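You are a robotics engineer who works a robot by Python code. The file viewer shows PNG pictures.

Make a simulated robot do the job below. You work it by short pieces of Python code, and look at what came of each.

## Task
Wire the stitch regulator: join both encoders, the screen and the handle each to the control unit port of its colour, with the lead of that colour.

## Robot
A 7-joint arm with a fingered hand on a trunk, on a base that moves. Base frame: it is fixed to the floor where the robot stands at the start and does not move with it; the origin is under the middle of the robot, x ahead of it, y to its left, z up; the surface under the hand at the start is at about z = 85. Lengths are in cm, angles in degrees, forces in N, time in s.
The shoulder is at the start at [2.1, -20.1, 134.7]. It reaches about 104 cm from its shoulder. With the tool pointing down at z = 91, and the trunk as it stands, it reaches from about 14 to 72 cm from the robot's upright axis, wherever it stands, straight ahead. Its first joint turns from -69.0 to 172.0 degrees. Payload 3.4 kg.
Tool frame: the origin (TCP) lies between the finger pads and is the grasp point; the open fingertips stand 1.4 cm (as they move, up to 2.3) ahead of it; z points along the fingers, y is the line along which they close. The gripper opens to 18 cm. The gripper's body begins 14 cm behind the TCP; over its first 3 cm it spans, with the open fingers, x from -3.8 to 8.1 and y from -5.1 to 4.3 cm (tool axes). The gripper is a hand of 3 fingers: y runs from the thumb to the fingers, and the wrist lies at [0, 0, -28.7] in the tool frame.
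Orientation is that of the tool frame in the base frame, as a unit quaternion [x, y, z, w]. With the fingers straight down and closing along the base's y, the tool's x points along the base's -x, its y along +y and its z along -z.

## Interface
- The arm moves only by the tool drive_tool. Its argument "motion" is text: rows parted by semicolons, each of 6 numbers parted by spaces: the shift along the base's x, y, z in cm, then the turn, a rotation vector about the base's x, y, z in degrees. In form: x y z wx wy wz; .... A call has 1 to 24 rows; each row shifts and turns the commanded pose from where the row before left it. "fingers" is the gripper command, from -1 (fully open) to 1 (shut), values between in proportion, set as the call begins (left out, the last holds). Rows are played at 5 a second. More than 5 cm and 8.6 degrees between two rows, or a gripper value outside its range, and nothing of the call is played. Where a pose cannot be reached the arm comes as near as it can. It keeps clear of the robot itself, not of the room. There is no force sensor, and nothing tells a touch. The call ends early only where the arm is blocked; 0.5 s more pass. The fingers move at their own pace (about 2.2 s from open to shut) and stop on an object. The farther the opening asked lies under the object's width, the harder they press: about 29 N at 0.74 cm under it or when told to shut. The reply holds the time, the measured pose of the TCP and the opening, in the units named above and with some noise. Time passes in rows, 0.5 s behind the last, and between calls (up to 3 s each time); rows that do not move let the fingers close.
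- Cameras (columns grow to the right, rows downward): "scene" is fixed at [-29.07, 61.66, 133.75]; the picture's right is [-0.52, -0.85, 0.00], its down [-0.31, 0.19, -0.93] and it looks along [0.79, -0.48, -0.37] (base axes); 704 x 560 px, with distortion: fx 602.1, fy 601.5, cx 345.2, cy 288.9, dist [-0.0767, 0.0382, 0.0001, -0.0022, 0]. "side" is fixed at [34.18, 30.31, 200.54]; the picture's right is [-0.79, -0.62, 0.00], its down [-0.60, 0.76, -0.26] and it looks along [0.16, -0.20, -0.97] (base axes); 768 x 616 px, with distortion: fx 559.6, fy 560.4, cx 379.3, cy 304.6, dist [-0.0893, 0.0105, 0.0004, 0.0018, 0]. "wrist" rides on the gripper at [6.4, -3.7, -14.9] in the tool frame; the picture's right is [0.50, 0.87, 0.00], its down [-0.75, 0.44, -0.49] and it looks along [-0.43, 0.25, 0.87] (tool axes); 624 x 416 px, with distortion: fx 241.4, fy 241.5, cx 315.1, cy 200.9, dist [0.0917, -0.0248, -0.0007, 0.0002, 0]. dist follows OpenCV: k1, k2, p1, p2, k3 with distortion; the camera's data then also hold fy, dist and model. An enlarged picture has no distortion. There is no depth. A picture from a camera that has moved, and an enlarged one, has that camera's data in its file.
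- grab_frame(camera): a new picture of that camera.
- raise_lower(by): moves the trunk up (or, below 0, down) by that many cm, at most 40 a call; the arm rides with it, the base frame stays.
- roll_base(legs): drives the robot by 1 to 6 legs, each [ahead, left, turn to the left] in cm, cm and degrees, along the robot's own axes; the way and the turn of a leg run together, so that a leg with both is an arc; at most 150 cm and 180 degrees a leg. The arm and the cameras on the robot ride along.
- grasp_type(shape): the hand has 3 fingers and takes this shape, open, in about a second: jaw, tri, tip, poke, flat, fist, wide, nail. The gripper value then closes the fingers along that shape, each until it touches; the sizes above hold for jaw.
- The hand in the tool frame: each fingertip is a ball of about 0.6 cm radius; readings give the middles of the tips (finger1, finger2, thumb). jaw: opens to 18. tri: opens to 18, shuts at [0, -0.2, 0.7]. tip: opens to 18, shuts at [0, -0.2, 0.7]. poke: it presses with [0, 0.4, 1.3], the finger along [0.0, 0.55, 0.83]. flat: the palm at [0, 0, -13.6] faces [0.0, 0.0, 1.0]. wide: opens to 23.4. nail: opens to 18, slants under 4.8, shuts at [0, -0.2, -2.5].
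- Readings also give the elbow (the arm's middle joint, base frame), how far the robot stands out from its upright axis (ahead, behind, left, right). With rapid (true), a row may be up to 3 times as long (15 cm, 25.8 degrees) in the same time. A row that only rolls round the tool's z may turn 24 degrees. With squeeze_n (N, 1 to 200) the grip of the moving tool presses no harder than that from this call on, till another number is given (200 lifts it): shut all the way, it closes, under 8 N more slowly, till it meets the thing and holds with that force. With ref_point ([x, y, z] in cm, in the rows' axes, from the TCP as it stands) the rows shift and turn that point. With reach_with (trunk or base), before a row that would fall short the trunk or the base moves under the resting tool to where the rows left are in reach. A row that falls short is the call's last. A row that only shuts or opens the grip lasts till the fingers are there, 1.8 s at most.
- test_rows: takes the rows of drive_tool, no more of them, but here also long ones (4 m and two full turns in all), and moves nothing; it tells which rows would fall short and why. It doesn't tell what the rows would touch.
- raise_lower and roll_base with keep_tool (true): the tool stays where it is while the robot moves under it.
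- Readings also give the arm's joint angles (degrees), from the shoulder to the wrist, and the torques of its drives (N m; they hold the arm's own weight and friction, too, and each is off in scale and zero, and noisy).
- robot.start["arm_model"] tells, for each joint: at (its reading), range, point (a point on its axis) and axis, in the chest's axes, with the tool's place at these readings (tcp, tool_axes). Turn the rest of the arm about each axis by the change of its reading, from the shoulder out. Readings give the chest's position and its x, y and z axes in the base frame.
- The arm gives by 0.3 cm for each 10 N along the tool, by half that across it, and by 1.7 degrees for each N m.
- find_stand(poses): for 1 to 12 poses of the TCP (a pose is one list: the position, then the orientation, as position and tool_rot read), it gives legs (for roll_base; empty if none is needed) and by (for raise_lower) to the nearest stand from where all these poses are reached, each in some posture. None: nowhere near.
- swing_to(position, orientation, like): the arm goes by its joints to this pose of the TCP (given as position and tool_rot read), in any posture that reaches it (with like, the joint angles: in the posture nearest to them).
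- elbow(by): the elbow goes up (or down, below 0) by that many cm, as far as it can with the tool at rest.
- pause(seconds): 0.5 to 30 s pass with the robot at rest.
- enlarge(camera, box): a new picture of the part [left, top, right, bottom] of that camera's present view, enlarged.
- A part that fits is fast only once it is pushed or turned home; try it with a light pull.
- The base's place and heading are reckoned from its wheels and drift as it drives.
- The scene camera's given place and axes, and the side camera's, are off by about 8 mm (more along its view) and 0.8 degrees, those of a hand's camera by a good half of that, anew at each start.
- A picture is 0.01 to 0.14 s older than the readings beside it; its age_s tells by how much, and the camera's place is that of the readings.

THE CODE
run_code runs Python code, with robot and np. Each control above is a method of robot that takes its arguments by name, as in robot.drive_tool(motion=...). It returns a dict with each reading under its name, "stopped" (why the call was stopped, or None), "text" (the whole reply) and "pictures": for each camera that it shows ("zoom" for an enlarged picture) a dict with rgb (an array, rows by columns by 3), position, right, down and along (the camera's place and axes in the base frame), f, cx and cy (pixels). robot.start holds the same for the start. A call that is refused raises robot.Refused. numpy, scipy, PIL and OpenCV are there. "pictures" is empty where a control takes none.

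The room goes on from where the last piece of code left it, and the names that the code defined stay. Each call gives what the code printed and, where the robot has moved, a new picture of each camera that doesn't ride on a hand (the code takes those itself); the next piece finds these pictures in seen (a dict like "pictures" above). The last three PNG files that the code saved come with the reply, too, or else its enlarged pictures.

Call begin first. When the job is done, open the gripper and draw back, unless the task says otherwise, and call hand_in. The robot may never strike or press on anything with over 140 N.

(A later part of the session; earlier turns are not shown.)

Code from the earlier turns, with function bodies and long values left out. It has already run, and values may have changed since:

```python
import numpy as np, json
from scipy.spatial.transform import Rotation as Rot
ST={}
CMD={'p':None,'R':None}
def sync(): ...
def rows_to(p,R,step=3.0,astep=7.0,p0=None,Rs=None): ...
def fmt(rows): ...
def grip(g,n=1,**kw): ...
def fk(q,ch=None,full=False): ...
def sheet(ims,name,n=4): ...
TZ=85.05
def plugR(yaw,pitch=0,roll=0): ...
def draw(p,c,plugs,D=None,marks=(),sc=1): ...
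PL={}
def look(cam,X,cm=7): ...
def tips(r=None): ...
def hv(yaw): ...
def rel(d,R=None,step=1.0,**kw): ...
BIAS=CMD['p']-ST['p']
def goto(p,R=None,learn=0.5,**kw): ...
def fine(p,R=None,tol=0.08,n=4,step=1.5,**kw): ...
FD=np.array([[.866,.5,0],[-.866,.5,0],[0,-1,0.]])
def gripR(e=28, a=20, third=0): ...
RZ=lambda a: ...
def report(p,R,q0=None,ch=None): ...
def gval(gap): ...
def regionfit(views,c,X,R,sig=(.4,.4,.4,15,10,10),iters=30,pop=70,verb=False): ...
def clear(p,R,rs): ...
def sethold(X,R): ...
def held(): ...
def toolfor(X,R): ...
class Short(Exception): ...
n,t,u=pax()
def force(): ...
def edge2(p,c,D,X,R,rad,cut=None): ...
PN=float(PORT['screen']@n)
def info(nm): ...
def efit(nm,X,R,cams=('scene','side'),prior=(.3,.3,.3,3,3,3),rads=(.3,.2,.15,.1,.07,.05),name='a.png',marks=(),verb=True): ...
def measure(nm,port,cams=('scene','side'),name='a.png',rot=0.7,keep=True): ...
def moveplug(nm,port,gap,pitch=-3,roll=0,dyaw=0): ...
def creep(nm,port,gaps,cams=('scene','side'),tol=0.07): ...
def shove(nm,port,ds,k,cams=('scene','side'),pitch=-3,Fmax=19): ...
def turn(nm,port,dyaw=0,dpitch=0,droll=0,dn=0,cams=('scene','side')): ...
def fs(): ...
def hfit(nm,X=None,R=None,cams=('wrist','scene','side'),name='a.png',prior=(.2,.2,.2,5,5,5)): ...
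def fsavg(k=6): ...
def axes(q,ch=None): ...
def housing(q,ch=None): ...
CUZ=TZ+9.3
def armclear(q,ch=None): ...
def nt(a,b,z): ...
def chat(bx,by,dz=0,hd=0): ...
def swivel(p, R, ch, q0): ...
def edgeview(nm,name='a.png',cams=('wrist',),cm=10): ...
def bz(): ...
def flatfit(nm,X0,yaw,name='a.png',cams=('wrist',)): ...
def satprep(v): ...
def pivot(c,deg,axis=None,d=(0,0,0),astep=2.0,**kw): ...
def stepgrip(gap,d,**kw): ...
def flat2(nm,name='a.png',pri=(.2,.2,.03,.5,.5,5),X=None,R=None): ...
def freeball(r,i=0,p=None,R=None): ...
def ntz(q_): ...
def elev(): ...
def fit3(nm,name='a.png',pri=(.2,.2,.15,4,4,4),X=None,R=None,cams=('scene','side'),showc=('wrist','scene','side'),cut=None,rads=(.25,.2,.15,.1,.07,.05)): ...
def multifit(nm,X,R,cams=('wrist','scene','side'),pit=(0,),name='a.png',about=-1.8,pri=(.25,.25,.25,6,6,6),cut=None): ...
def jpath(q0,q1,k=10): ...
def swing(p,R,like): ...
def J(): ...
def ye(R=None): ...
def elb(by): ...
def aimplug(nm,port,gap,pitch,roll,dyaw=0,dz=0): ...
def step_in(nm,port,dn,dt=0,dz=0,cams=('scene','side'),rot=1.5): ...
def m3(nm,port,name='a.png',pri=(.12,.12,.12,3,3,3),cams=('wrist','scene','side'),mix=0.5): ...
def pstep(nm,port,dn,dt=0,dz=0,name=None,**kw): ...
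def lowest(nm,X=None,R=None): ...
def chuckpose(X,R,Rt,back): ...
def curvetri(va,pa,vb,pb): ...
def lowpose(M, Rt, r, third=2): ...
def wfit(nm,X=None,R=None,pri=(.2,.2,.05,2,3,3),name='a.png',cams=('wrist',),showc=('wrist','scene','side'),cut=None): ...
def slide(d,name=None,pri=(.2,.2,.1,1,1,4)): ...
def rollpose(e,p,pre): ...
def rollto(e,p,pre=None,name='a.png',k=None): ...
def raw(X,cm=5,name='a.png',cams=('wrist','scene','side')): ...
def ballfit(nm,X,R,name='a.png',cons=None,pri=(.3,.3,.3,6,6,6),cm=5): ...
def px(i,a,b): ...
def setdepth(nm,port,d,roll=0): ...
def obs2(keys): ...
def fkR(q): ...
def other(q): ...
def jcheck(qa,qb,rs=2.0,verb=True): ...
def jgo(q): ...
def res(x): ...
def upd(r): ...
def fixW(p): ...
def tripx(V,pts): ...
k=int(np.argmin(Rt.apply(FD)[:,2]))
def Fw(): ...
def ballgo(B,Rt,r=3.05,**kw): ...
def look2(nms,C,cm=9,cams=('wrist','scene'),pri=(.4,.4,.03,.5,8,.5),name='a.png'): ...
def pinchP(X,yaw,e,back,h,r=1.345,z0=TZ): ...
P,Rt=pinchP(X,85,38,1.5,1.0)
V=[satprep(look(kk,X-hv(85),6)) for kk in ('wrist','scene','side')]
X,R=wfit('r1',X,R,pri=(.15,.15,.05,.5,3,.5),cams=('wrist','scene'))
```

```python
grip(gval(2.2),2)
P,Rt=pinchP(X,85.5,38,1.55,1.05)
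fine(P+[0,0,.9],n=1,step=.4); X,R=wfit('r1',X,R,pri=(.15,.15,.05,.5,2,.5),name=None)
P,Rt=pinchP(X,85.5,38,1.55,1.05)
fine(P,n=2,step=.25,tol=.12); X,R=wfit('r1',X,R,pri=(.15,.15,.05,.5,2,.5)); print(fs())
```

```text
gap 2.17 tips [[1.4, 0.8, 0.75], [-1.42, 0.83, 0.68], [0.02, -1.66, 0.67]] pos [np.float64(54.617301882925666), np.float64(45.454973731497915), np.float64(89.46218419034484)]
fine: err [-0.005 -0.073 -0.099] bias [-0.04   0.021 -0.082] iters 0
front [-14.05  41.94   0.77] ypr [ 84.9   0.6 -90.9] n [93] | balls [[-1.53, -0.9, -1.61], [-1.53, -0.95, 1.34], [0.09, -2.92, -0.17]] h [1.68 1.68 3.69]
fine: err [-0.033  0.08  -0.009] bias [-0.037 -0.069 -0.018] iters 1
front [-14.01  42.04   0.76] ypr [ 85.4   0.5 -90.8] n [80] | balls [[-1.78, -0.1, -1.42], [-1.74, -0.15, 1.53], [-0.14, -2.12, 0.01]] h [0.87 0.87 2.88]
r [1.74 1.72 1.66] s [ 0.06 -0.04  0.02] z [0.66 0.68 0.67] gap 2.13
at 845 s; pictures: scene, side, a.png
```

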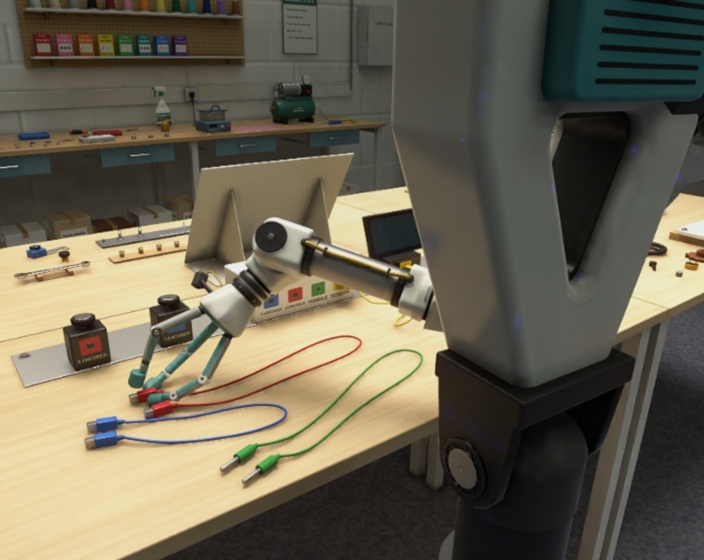

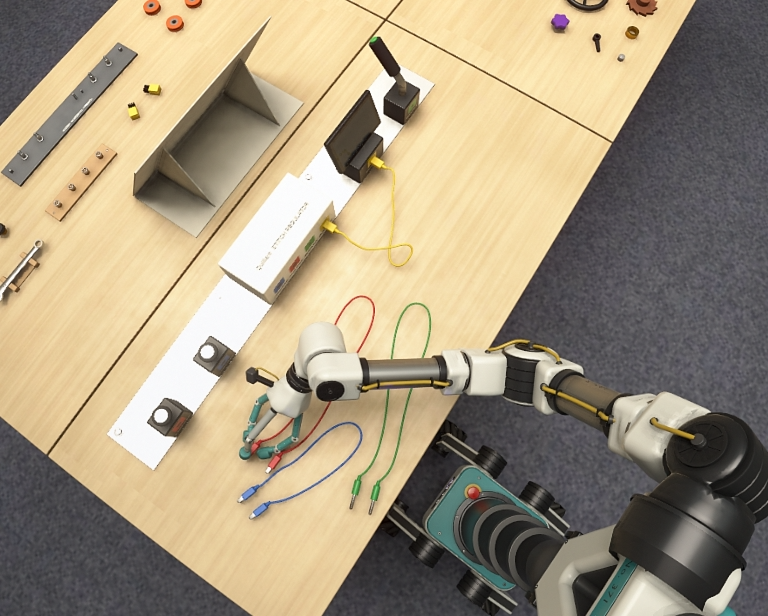

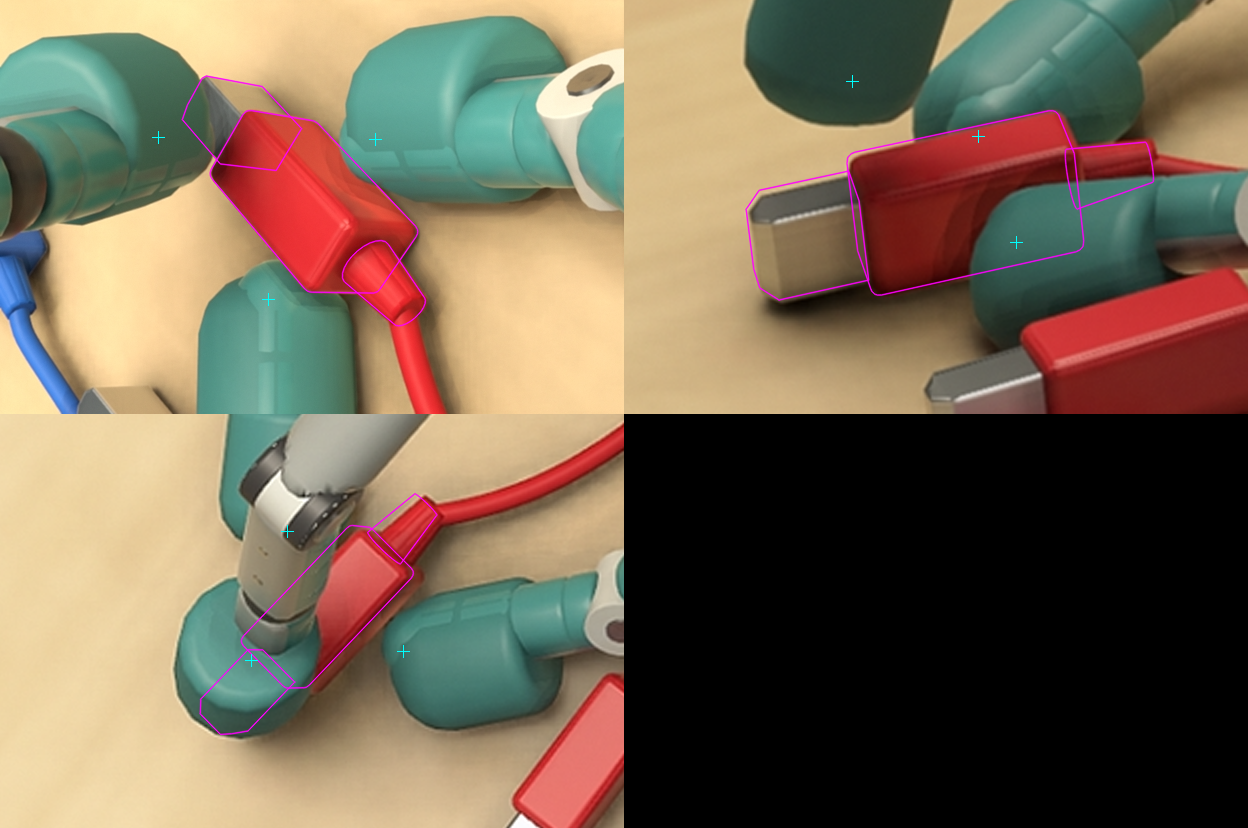

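```python
grip(gval(1.0),6,squeeze_n=5); print(fs())
X,R=wfit('r1',X,R,pri=(.15,.15,.1,3,2,3),name=None); sethold(X,R)
rel(u*1.0,step=.2); print(fs()); X,R=held()
X,R=wfit('r1',X,R,pri=(.15,.15,.15,3,3,3),cams=('wrist','scene')); sethold(X,R)
```

```text
gap 1.04 tips [[1.07, 0.57, 0.76], [-1.03, 0.62, 0.71], [-0.02, -1.08, 0.7]] pos [np.float64(54.43730188292567), np.float64(45.23497373149792), np.float64(87.05218419034485)]
r [1.21 1.2  1.08] s [-0.04 -0.02 -0.02] z [0.76 0.71 0.7 ] gap 1.04
front [-13.99  42.16   0.78] ypr [ 87.3  -0.2 -90.8] n [46] | balls [[-1.67, -0.28, -0.98], [-1.67, -0.3, 1.12], [-0.66, -1.63, 0.06]] h [1.08 1.07 2.41]
r [1.21 1.2  1.08] s [-0.04 -0.02 -0.02] z [0.76 0.71 0.7 ] gap 1.04
front [-13.96  41.99   1.61] ypr [ 86.3  -4.5 -93.6] n [49, 68] | balls [[-1.71, -0.26, -0.8], [-1.74, -0.38, 1.3], [-0.82, -1.73, 0.18]] h [2.05 2.04 3.38]
at 849 s; pictures: scene, side, a.png
```

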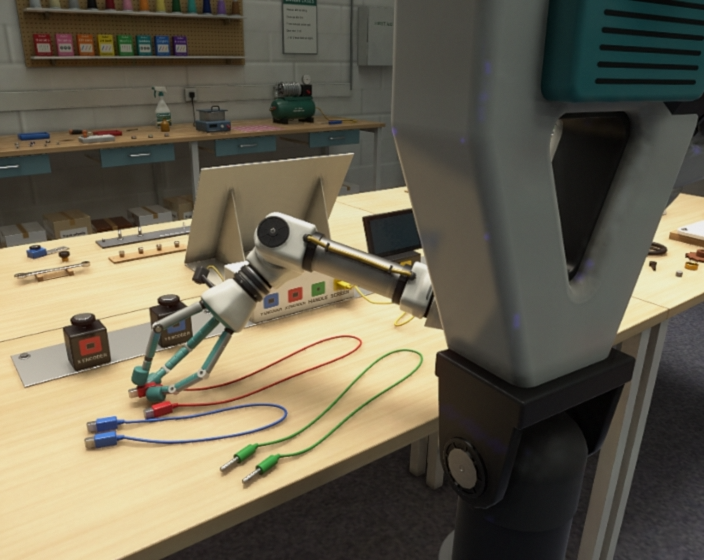

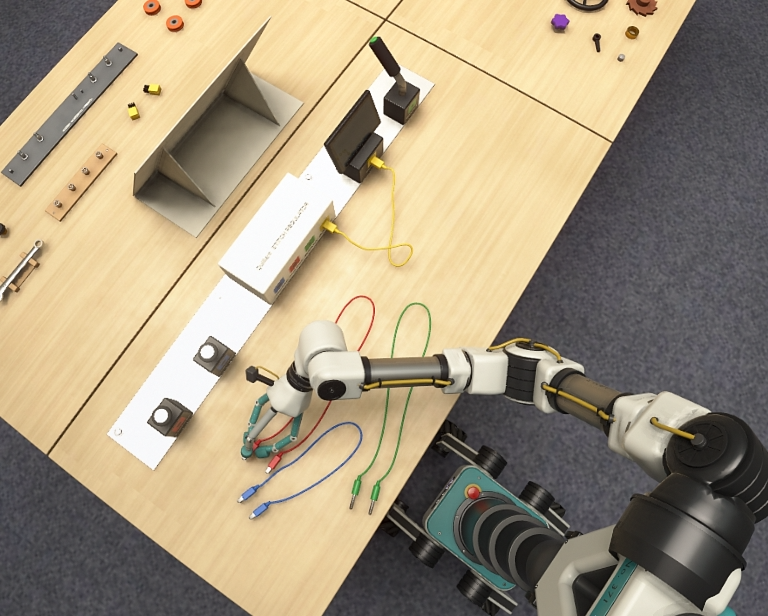

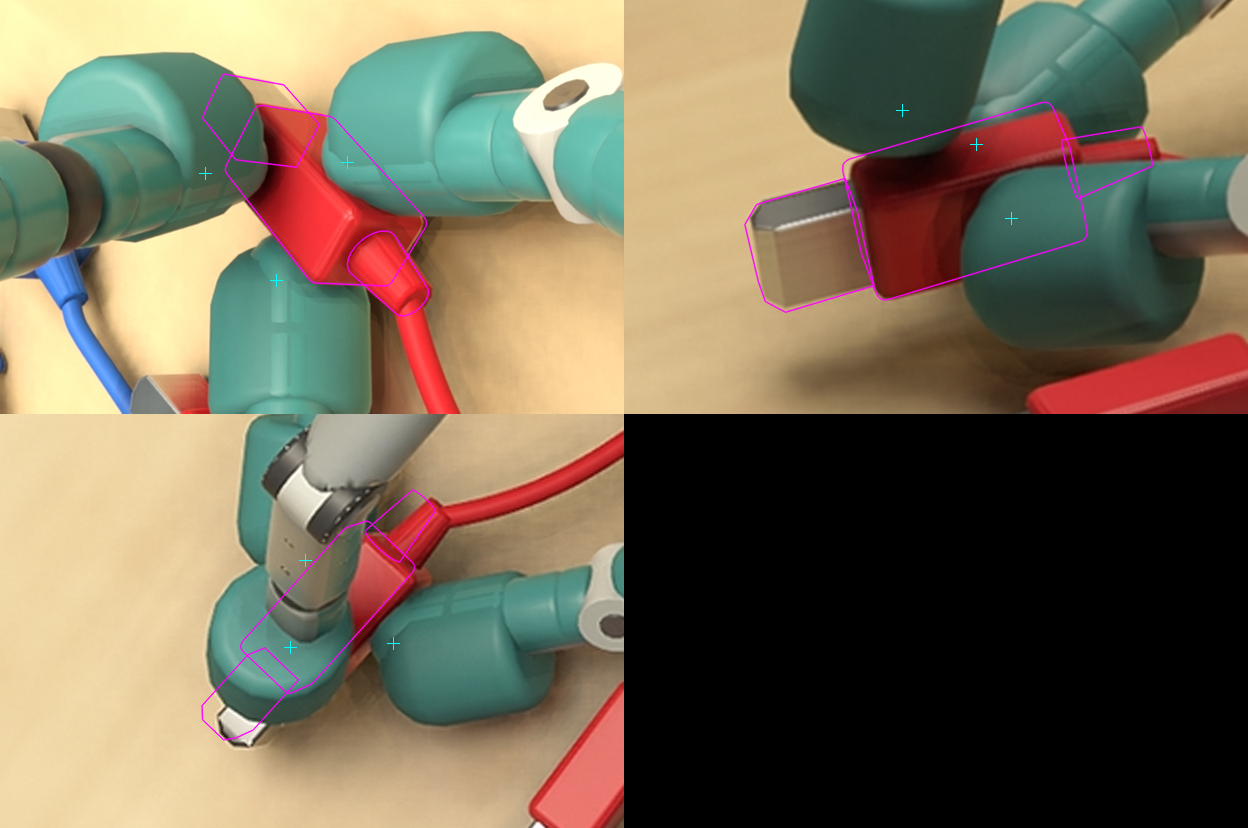

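```python
rel([0,.5,.4],step=.7); rel([0,-.5,-.4],step=.7); X,R=held(); X,R=wfit('r1',X,R,pri=(.15,.15,.15,3,3,3),name=None); sethold(X,R)
def carry(X,yaw,pitch=0,roll=-90,step=1.0,astep=2.5):
    P_,R_=toolfor(X,plugR(yaw,pitch,roll)); goto(P_,R_,step=step,astep=astep); print(J().round(),fs(),'c %.1f'%armclear(J()))
carry([56,46,TZ+5],85,-3,-92)
carry([62,32,TZ+7],45,-2,-92)
carry(nt(PN-4,8,TZ+9),8,-1,-91)
X,R=held(); X,R=wfit('r1',X,R,pri=(.2,.2,.2,4,4,4),cams=('wrist','scene','side')); sethold(X,R)
```

```text
front [-13.87  42.01   1.86] ypr [ 86.6  -0.7 -91. ] n [52] | balls [[-1.7, -0.16, -0.79], [-1.75, -0.35, 1.45], [-0.67, -1.63, 0.22]] h [2.06 2.2  3.49]
[ 32.  10. -42.  93.  59. -70. 140.] r [1.08 1.35 1.08] s [-0.02  0.05 -0.02] z [0.74 0.62 0.7 ] gap 1.04 c 19.7
[ 12.  -1. -21. 109.  20. -73. 160.] r [1.24 1.21 1.08] s [ 0.01 -0.05 -0.02] z [0.67 0.75 0.7 ] gap 1.01 c 21.4
[ 12. -14.  -4. 107.  -9. -69. 172.] r [1.24 1.21 1.08] s [ 0.01 -0.05 -0.02] z [0.67 0.75 0.7 ] gap 1.04 c 23.9
front [-3.71  8.07  9.19] ypr [  6.8  -2.  -88.3] n [38, 31, 35] | balls [[-1.93, -0.12, -0.78], [-1.89, 0.01, 1.31], [-0.88, -1.43, 0.36]] h [ 9.35  9.28 10.66]
at 860 s; pictures: scene, side, a.png
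```

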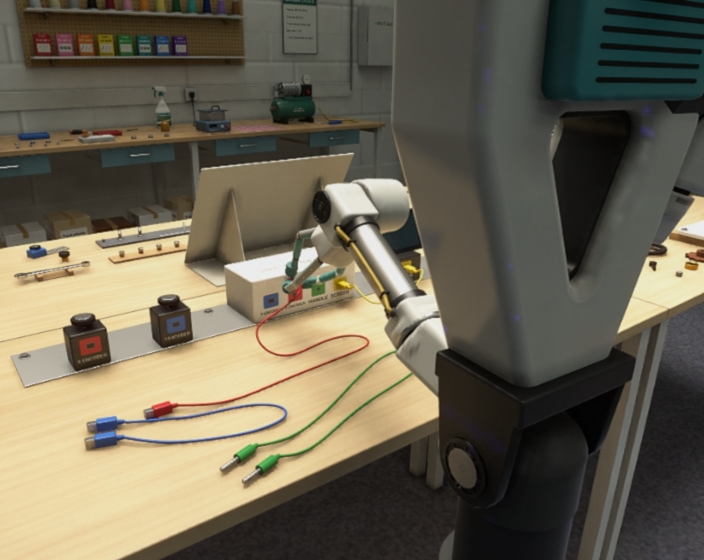

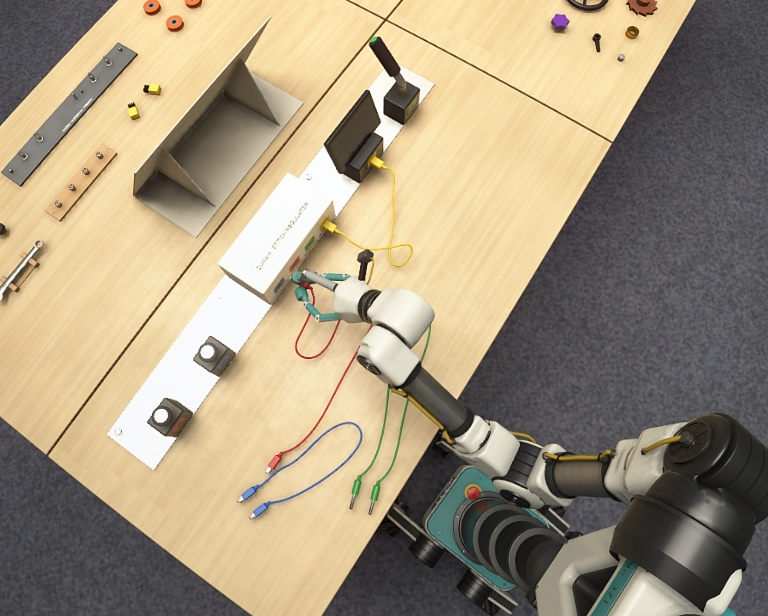

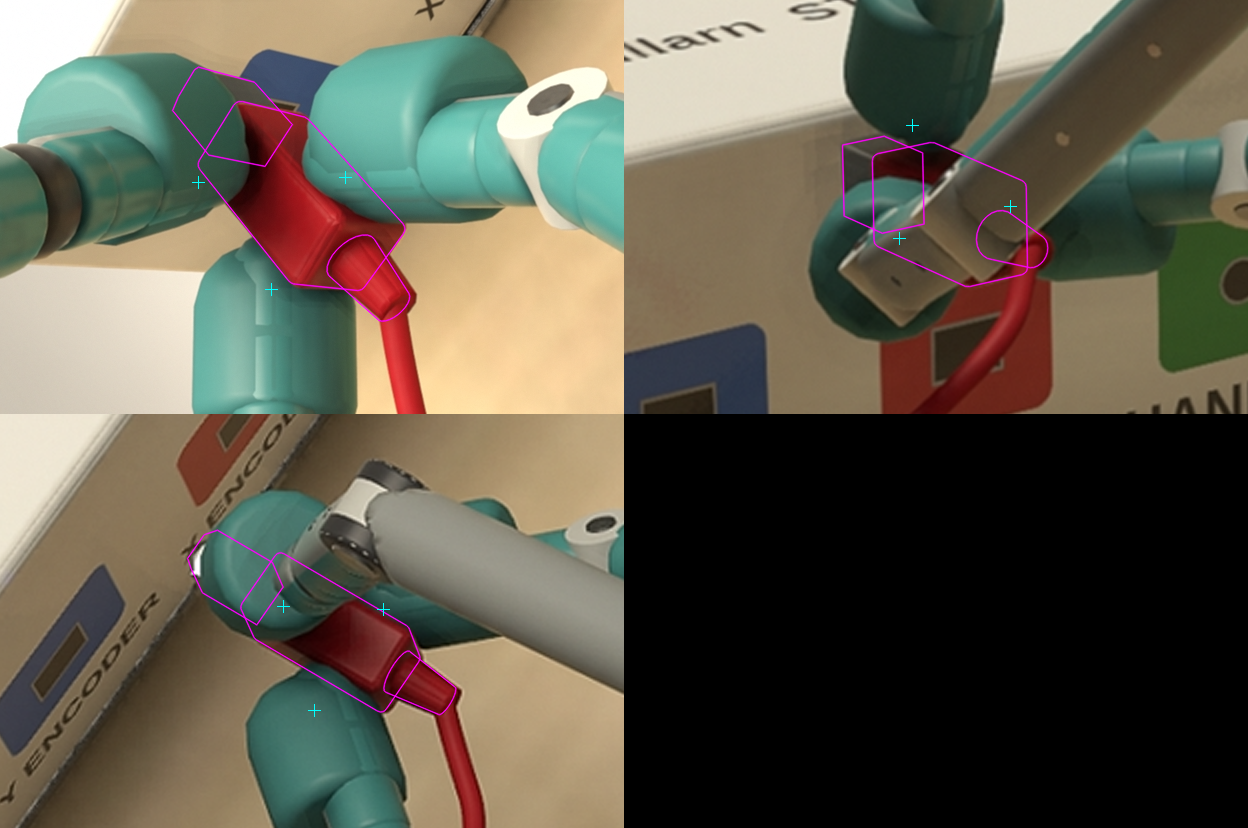

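```python
def trypose(X,yaw,pitch=0,roll=-90):
    P_,R_=toolfor(X,plugR(yaw,pitch,roll)); print(robot.test_rows(motion=fmt(rows_to(P_+BIAS,R_,1,3)))['text'][:200]); report(P_,R_)
trypose(nt(PN-3.5,9,CUZ+2.0),6); trypose(nt(PN+2.1,9,CUZ+2.0),6); trypose(nt(PN+2.1,9,CUZ+.8),6)
```

```text
every row is in reach
fingertips at the last pose, as now bent (base frame): [[65.9, 13.7, 96.5], [65.7, 15.7, 96.5], [66.8, 14.9, 97.9]]
[ 12. -16.  -4. 108. -12. -68. 172.] err 0.00 marg 0 elbow [ 11.  20. 100.] wrist [ 43.  13. 115.] cam [ 57.    8.  109.5]
every row is in reach
fingertips at the last pose, as now bent (base frame): [[71.5, 14.2, 96.5], [71.3, 16.2, 96.5], [72.5, 15.3, 97.8]]
[ 20. -17.  -1.  97. -12. -65. 172.] err 0.00 marg 0 elbow [ 15.  20. 102.] wrist [ 49.  14. 115.] cam [ 62.5   8.5 109.5]
every row is in reach
fingertips at the last pose, as now bent (base frame): [[71.5, 14.2, 95.3], [71.3, 16.2, 95.3], [72.4, 15.4, 96.7]]
[ 20. -17.  -1.  96. -12. -63. 172.] err 0.00 marg 0 elbow [ 15.  20. 102.] wrist [ 49.  14. 114.] cam [ 62.5   8.5 108.3]
at 860 s; pictures: scene, side
```

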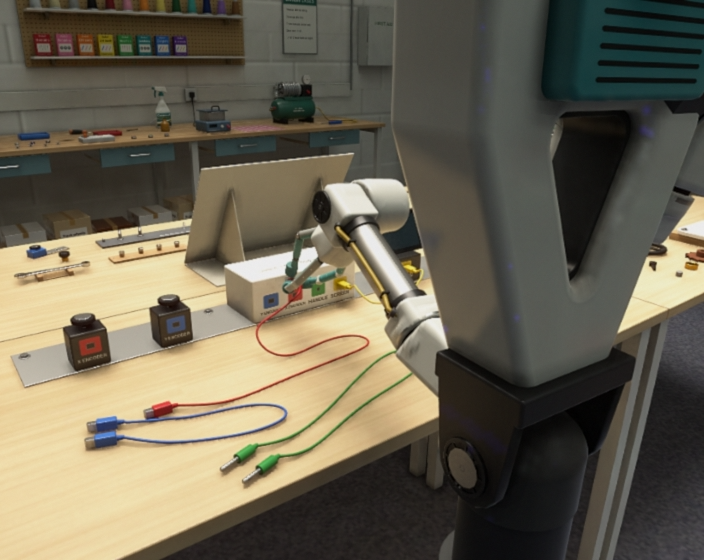

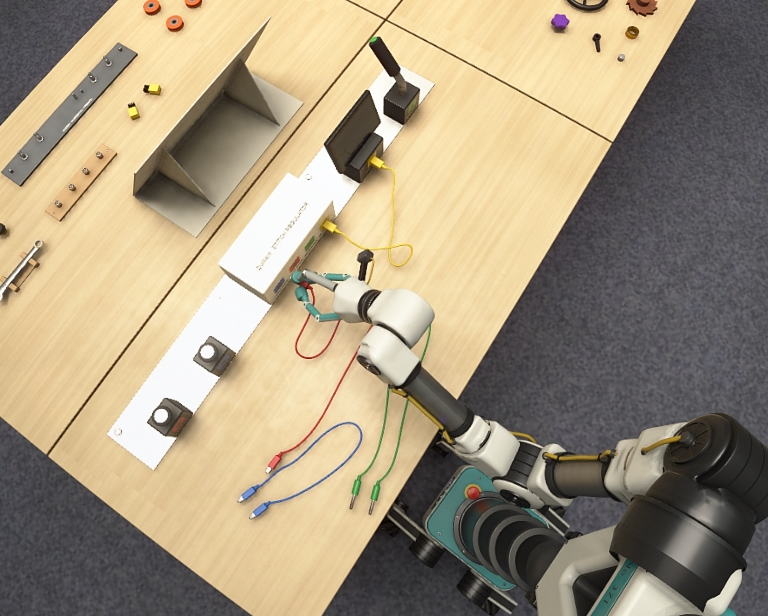

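```python
carry(nt(PN-3.5,6.5,CUZ+2.2),6,0,-90,step=.6)
carry(nt(PN+2.3,6.5,CUZ+2.0),5,0,-90,step=.6)
carry(nt(PN+2.3,6.5,CUZ+1.3),5,0,-90,step=.2)
X,R=held(); X,R=wfit('r1',X,R,pri=(.2,.2,.2,4,4,4),cams=('wrist','scene','side')); sethold(X,R); print(lowest('r1')-9.3)
```

```text
[ 13. -14.  -3. 109. -10. -70. 172.] r [1.24 1.08 1.08] s [-0.05  0.01 -0.02] z [0.76 0.69 0.7 ] gap 0.98 c 25.5
[ 21. -16.  -1.  97. -12. -65. 172.] r [1.2  1.34 1.08] s [-0.07 -0.01 -0.02] z [0.7  0.82 0.7 ] gap 1.03 c 25.1
[ 20. -16.  -0.  97. -12. -64. 172.] r [1.15 1.11 1.08] s [ 0.07 -0.05 -0.02] z [0.7  0.78 0.7 ] gap 1.03 c 24.5
front [ 2.34  6.69 10.47] ypr [  7.1   1.7 -90.3] n [40, 29, 37] | balls [[-1.99, -0.31, -0.81], [-1.86, -0.22, 1.08], [-0.88, -1.6, 0.18]] h [10.72 10.63 12.04]
0.30407322478867727
at 866 s; pictures: scene, side, a.png
```

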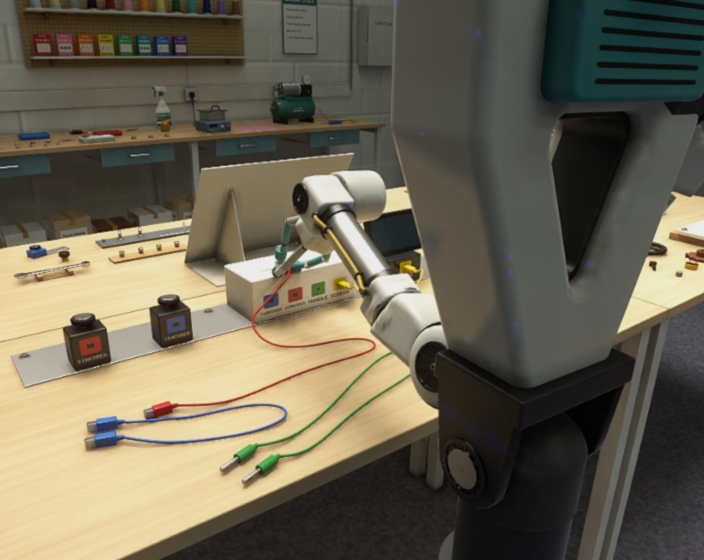

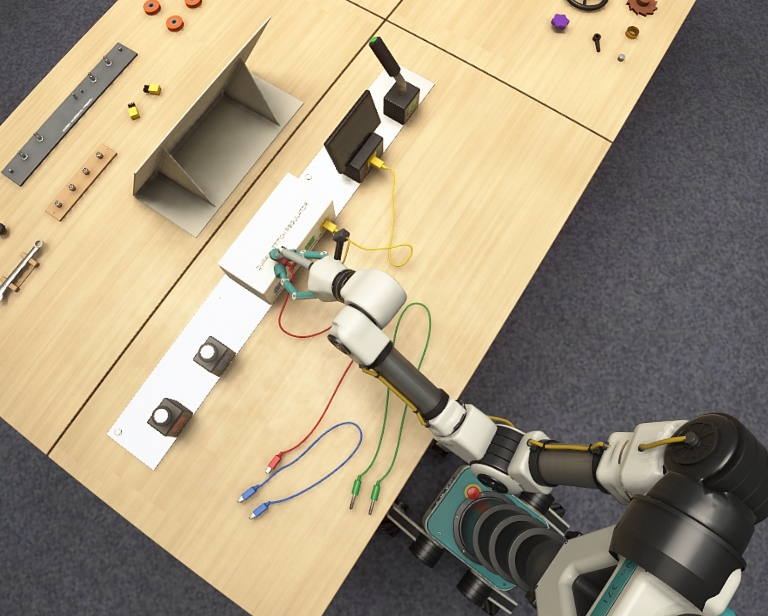

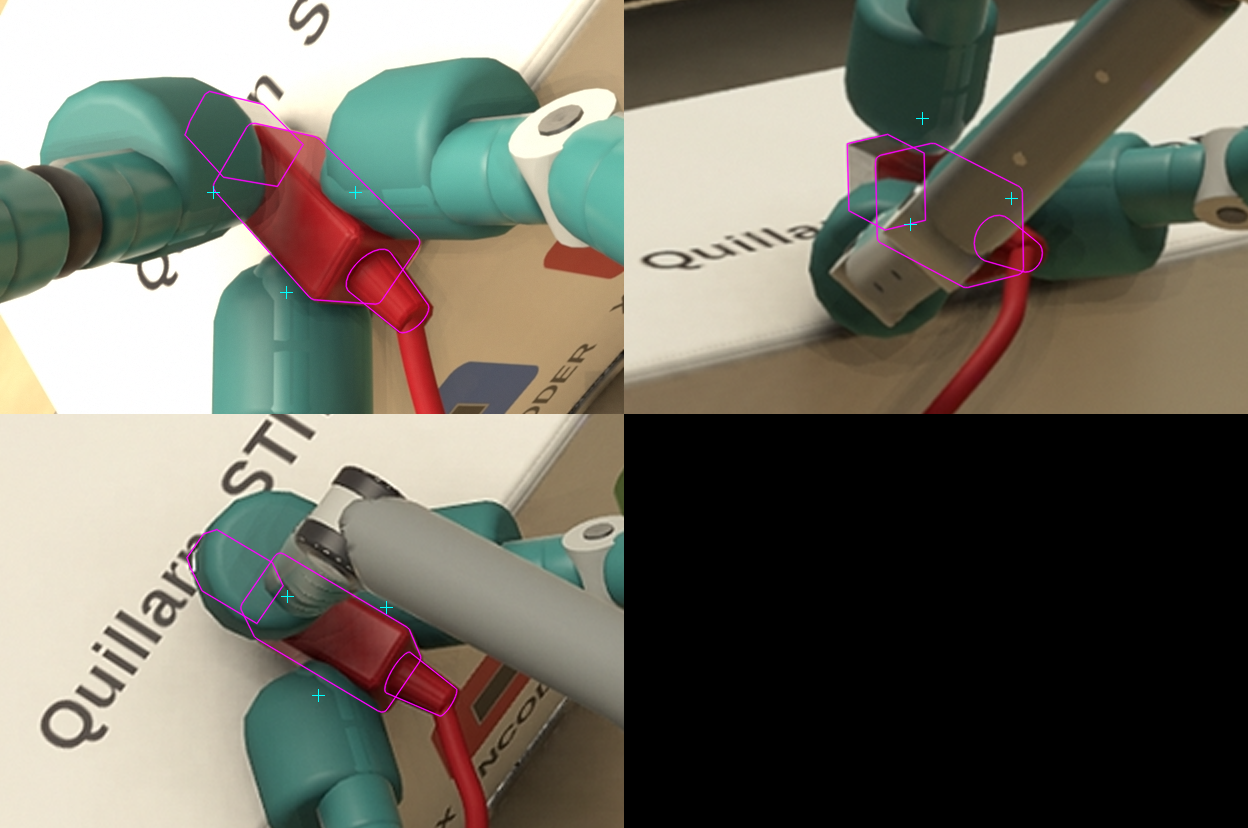

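```python
rel(-u*.28,step=.1); X,R=held(); X,R=wfit('r1',X,R,pri=(.2,.2,.2,3,3,3),cams=('wrist','scene','side'),name=None)
grip(gval(1.7),5,squeeze_n=20); robot.pause(seconds=1.0)
X,R=wfit('r1',X,R,pri=(.2,.2,.2,3,3,3),cams=('wrist','scene','side'))
```

```text
front [ 2.46  6.67 10.18] ypr [  6.6   1.5 -90. ] n [41, 29, 37] | balls [[-2.01, -0.33, -0.75], [-1.89, -0.24, 1.14], [-0.91, -1.62, 0.25]] h [10.46 10.37 11.78]
gap 1.68 tips [[1.1, 0.9, 0.75], [-1.06, 0.63, 0.59], [-0.01, -1.55, 0.68]] pos [np.float64(71.77730188292567), np.float64(13.114973731497914), np.float64(96.35218419034484)]
front [ 2.34  6.61 10.14] ypr [  4.5   1.3 -86.8] n [59, 39, 45] | balls [[-2.14, -0.13, -0.96], [-2.14, -0.25, 1.22], [-0.69, -1.98, 0.35]] h [10.17 10.41 12.12]
at 870 s; pictures: scene, side, a.png
```

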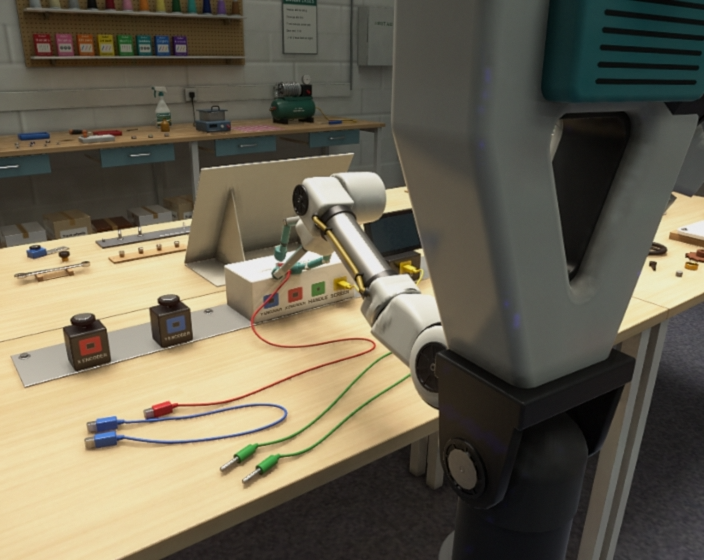

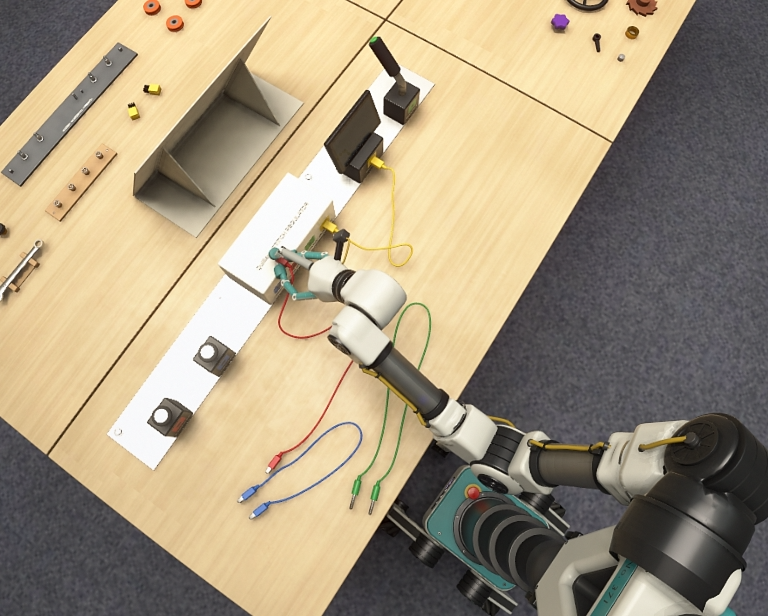

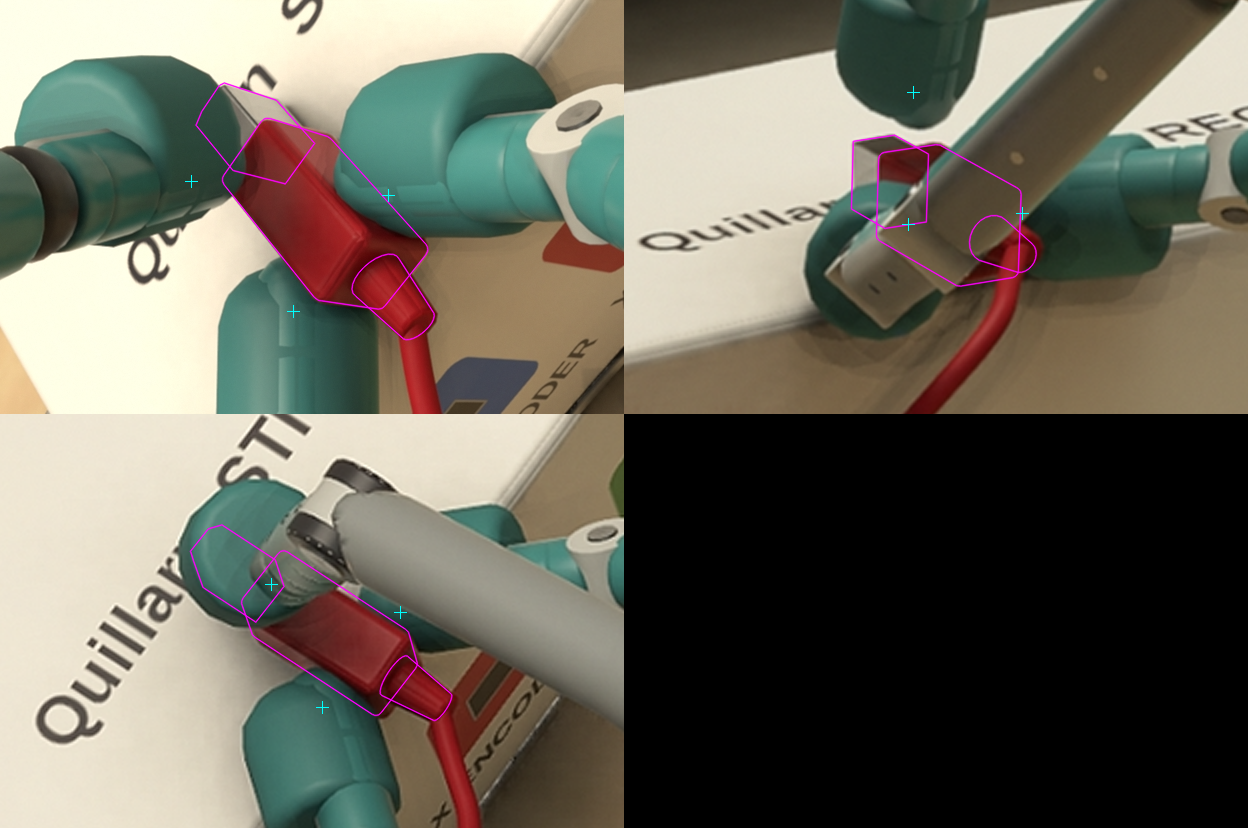

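```python
stepgrip(2.4,u*.25); print(fs()); robot.pause(seconds=1.0)
X,R=wfit('r1',X,R,pri=(.2,.2,.2,3,3,3),cams=('wrist','scene','side'))
```

```text
r [1.75 1.81 1.84] s [ 0.12 -0.09  0.01] z [0.75 0.71 0.67] gap 2.32 [-22.7   8.5   8.7]
    balls n,t,z [[0.15, 5.34, 1.07], [0.1, 8.31, 0.99], [1.79, 6.86, 3.3]]
r [1.75 1.81 1.84] s [ 0.12 -0.09  0.01] z [0.75 0.71 0.67] gap 2.32
front [ 2.6   6.4  10.18] ypr [  6.9   7.1 -77.9] n [15, 11, 31] | balls [[-2.44, -0.69, -0.86], [-2.4, 0.01, 2.03], [-0.48, -2.35, 1.0]] h [10.37 10.29 12.6 ]
at 872 s; pictures: scene, side, a.png
```

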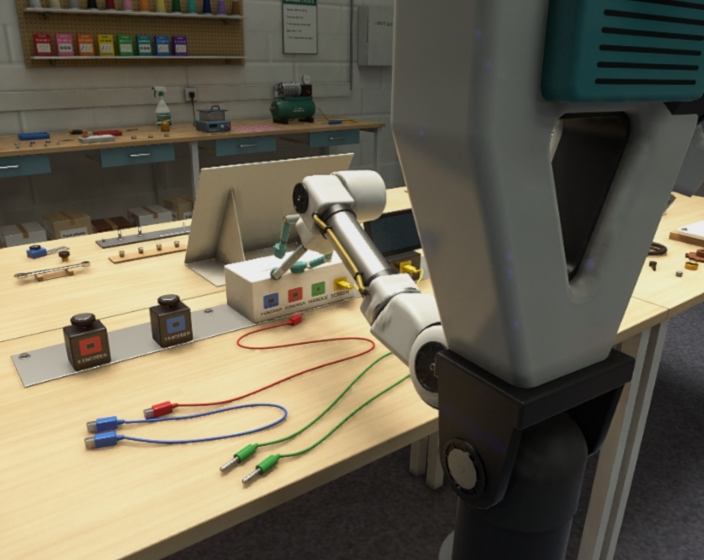

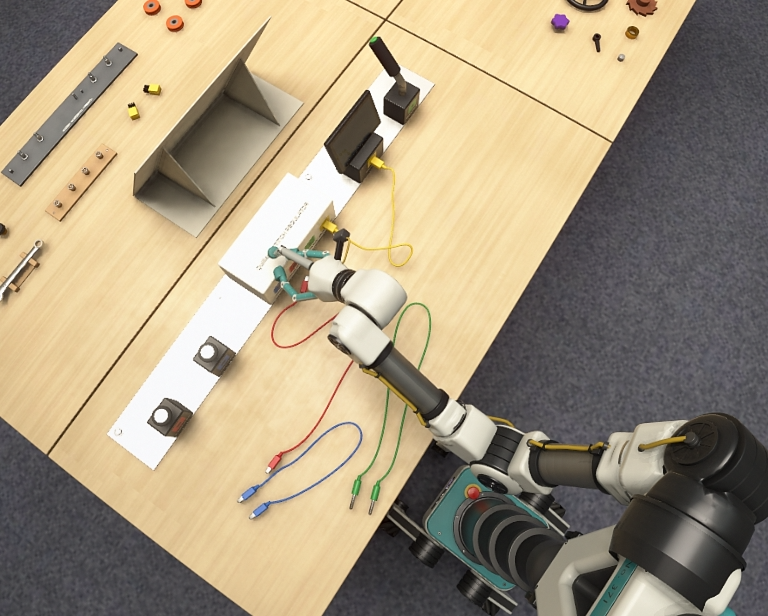

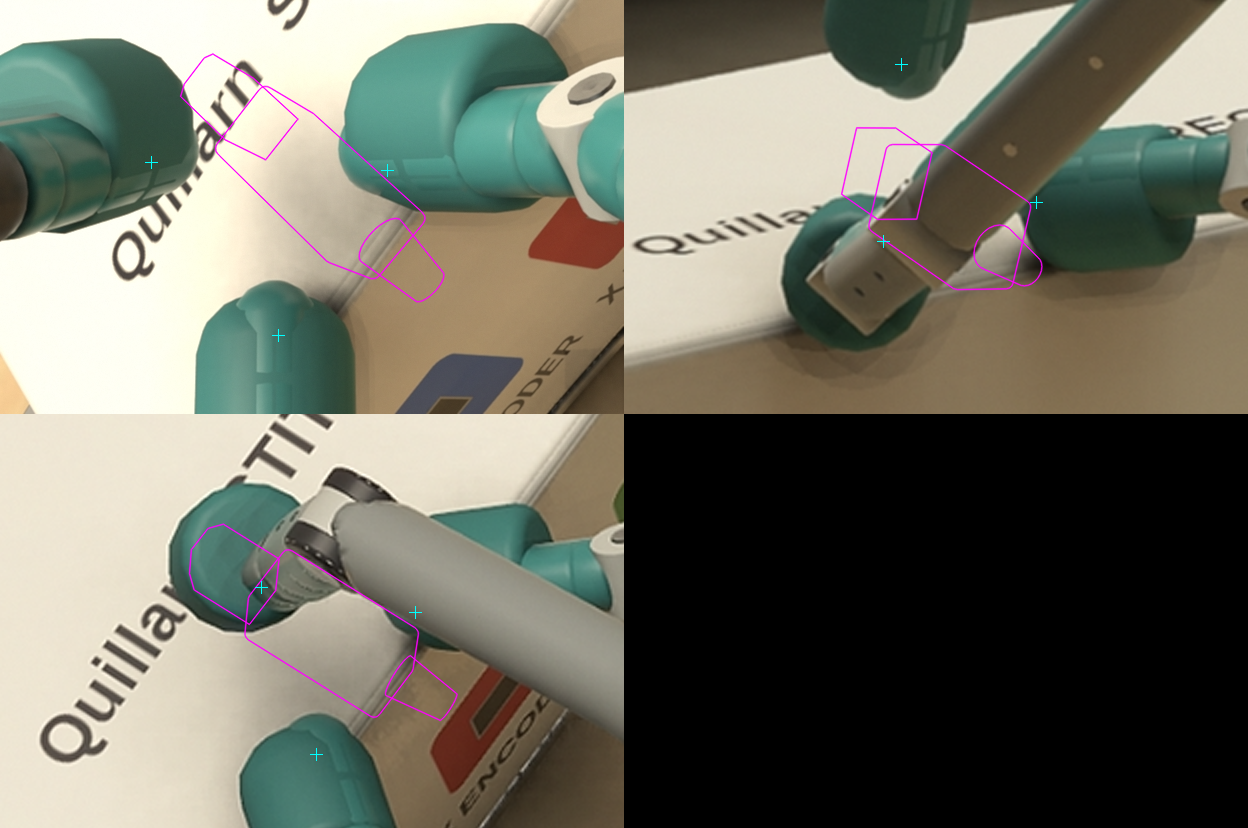

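```python
rel(u*3,step=1); goto(ST['p']-n*8+u*4-t*6,RZ(10)*gripR(45,0,2)*Rot.from_euler('z',-40,degrees=True),step=2); print(J())
C=nt(PN-3,7,TZ+.7); V=[look(kk,C,12) for kk in ('wrist','scene','side')]; ST['V']=V
sheet([v['rgb'] for v in V if v is not None],'a.png',2)
```

```text
[ 21.3   3.7  -5.4 116.3   8.1 -91.8 139.5]
at 875 s; pictures: scene, side, a.png
```

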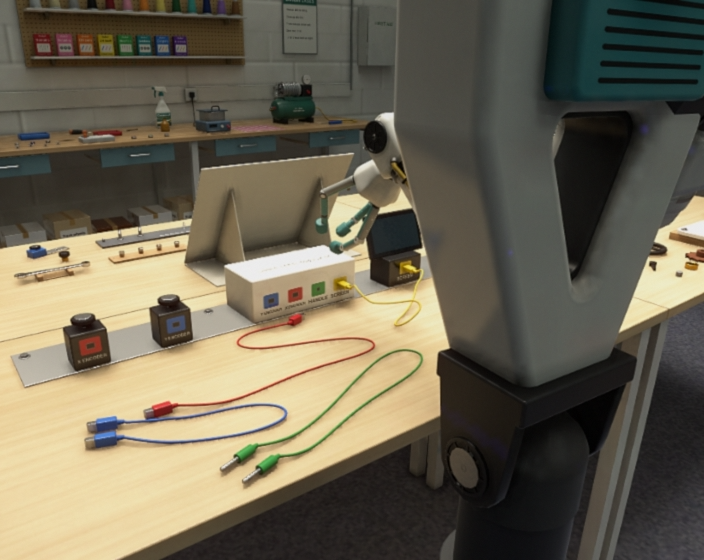

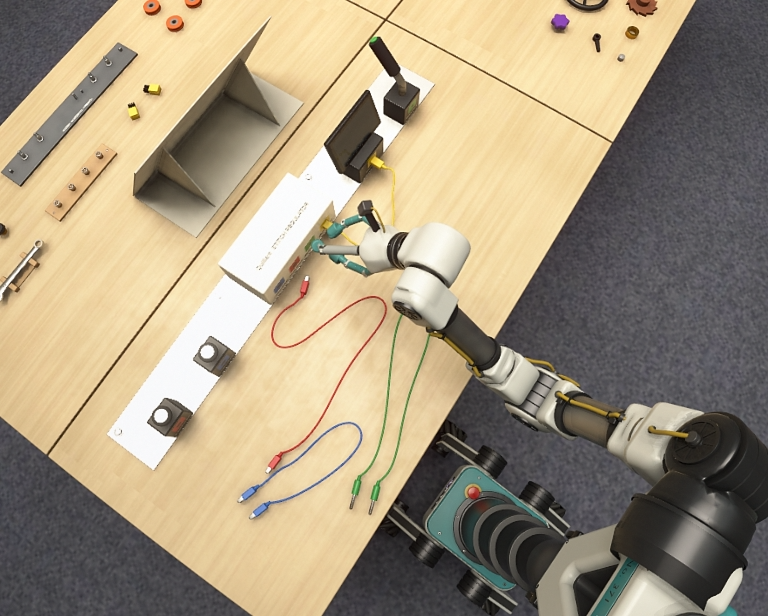

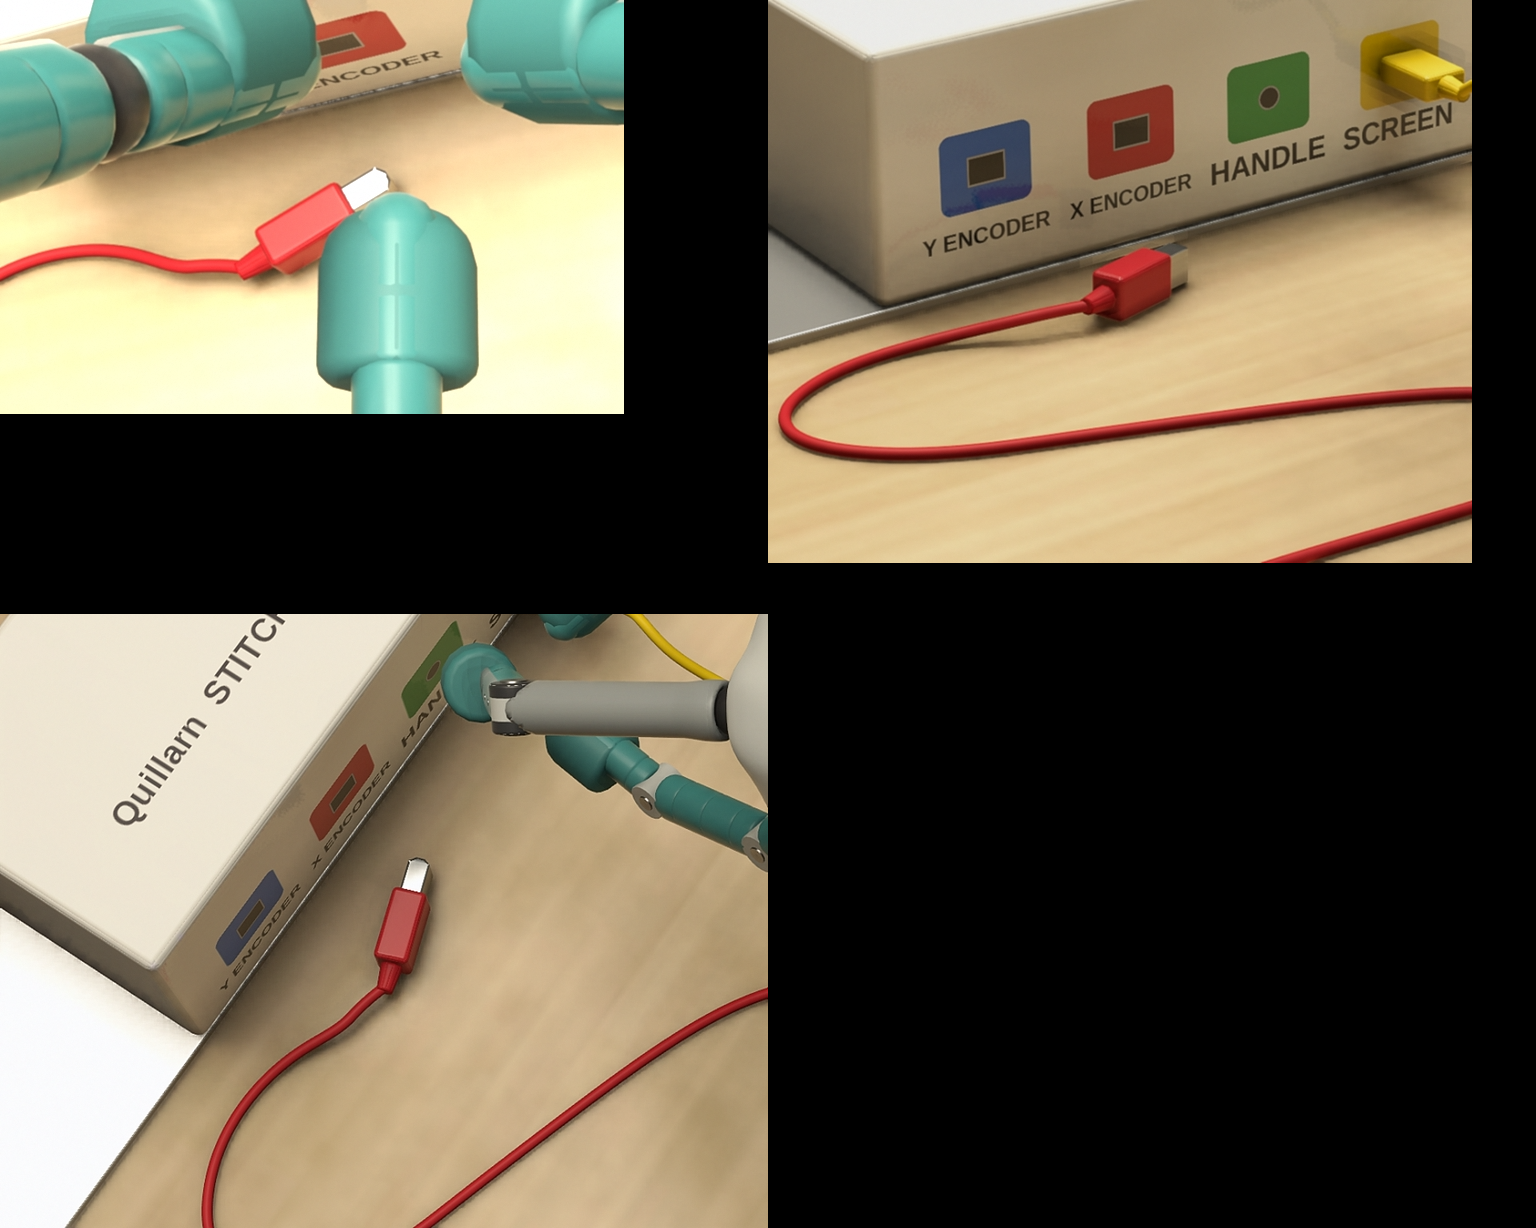

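```python
def jrows(qa,qb,step=2.5,astep=5.0):
    qa,qb=np.array(qa,float),np.array(qb,float); S=np.linspace(0,1,41); F=[fkR(qa+(qb-qa)*s) for s in S]
    L=np.r_[0,np.cumsum([max(np.linalg.norm(b[0]-a[0])/step,np.degrees((b[1]*a[1].inv()).magnitude())/astep) for a,b in zip(F,F[1:])])]
    k=int(np.ceil(L[-1])); ss=np.interp(np.arange(1,k+1)/k*L[-1],L,S); return [fkR(qa+(qb-qa)*s) for s in ss]
def path(poses,**kw):
    rows=[]; pp,Rr=CMD['p'],CMD['R']; k=len(poses); 
    for P_,R_ in poses:
        P_=P_+BIAS; rows.append(np.r_[P_-pp,(R_*Rr.inv()).as_rotvec(degrees=True)]); pp,Rr=P_,R_
    for i in range(0,k,24):
        tx=robot.test_rows(motion=fmt(rows[i:i+24]))['text']
        if 'every row is in reach' not in tx: raise Short(tx[:300])
        r=upd(robot.drive_tool(motion=fmt(rows[i:i+24]),**kw))
        if r['stopped']: print(r['text']); sync(); BIAS[:]=0; raise Short('stopped')
        CMD['p'],CMD['R']=poses[min(i+23,k-1)][0]+BIAS,poses[min(i+23,k-1)][1]
    print(J().round(),ST['p'].round(1),ye(),'err',(ST['p']-CMD['p']+BIAS).round(2),'c %.1f'%armclear(J()))
def jdrive(q,**kw): path(jrows(J(),q,**kw))
QA=np.array([22,14,-42,100,90,-35,105.]); QB=np.array([16,14,-42,103,100,30,90.])
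jcheck(J(),QA); jcheck(QA,QB)
for q in (QA,(QA+QB)/2,QB): p_,R_=fkR(q); print(p_.round(1),ye(R_),'thumb dir',R_.apply(FD[2]).round(2),fk(q,full=True)[2][3].round())
```

```text
to [ 52.  52. 102.] [76.5  0.6] dev 6.5 sink 0.0 hand clear 11.8 arm clear 11.9 nmax 67.6
to [ 67.  32. 108.] [ 14.3 -18.5] dev 4.7 sink 0.0 hand clear 11.8 arm clear 9.4 nmax 69.1
[ 51.7  52.1 102.1] [76.5  0.6] thumb dir [-0.25  0.07  0.97] [ 16.   1. 101.]
[ 61.2  45.5 108. ] [ 47.8 -14.6] thumb dir [-0.32 -0.05  0.95] [ 14.   1. 100.]
[ 66.5  32.3 108.5] [ 14.3 -18.5] thumb dir [-0.32 -0.04  0.95] [ 13.   1. 100.]
at 875 s; pictures: none, as the robot has not moved
```

```python
QA=np.array([20,14,-42,106,82,-35,120.]); QB=np.array([14,14,-42,108,108,32,95.])
jcheck(J(),QA); jcheck(QA,QB)
jdrive(QA); qa=J().copy(); jdrive(np.r_[qa[:4]+[-6,0,0,2],108,32,qa[6]-(108-qa[4])])
```

```text
to [ 50.  52. 105.] [76.3  0.6] dev 7.0 sink 0.0 hand clear 14.8 arm clear 14.1 nmax 67.4
to [ 64.  33. 109.] [ 13.3 -16.6] dev 6.1 sink 0.0 hand clear 14.8 arm clear 11.0 nmax 66.9
[  8. -10. -18. 106.  67. -63. 112.] [ 50.2  52.4 104.6] [75.9  0.8] err [ 0.25 -0.07  0.11] c 14.6
[ 21.  15. -48. 106. 119.  66.  87.] [ 66.2  22.9 105.2] [-12.4  -5. ] err [ 0.25 -0.1   0.07] c 12.8
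at 886 s; pictures: scene, side
```

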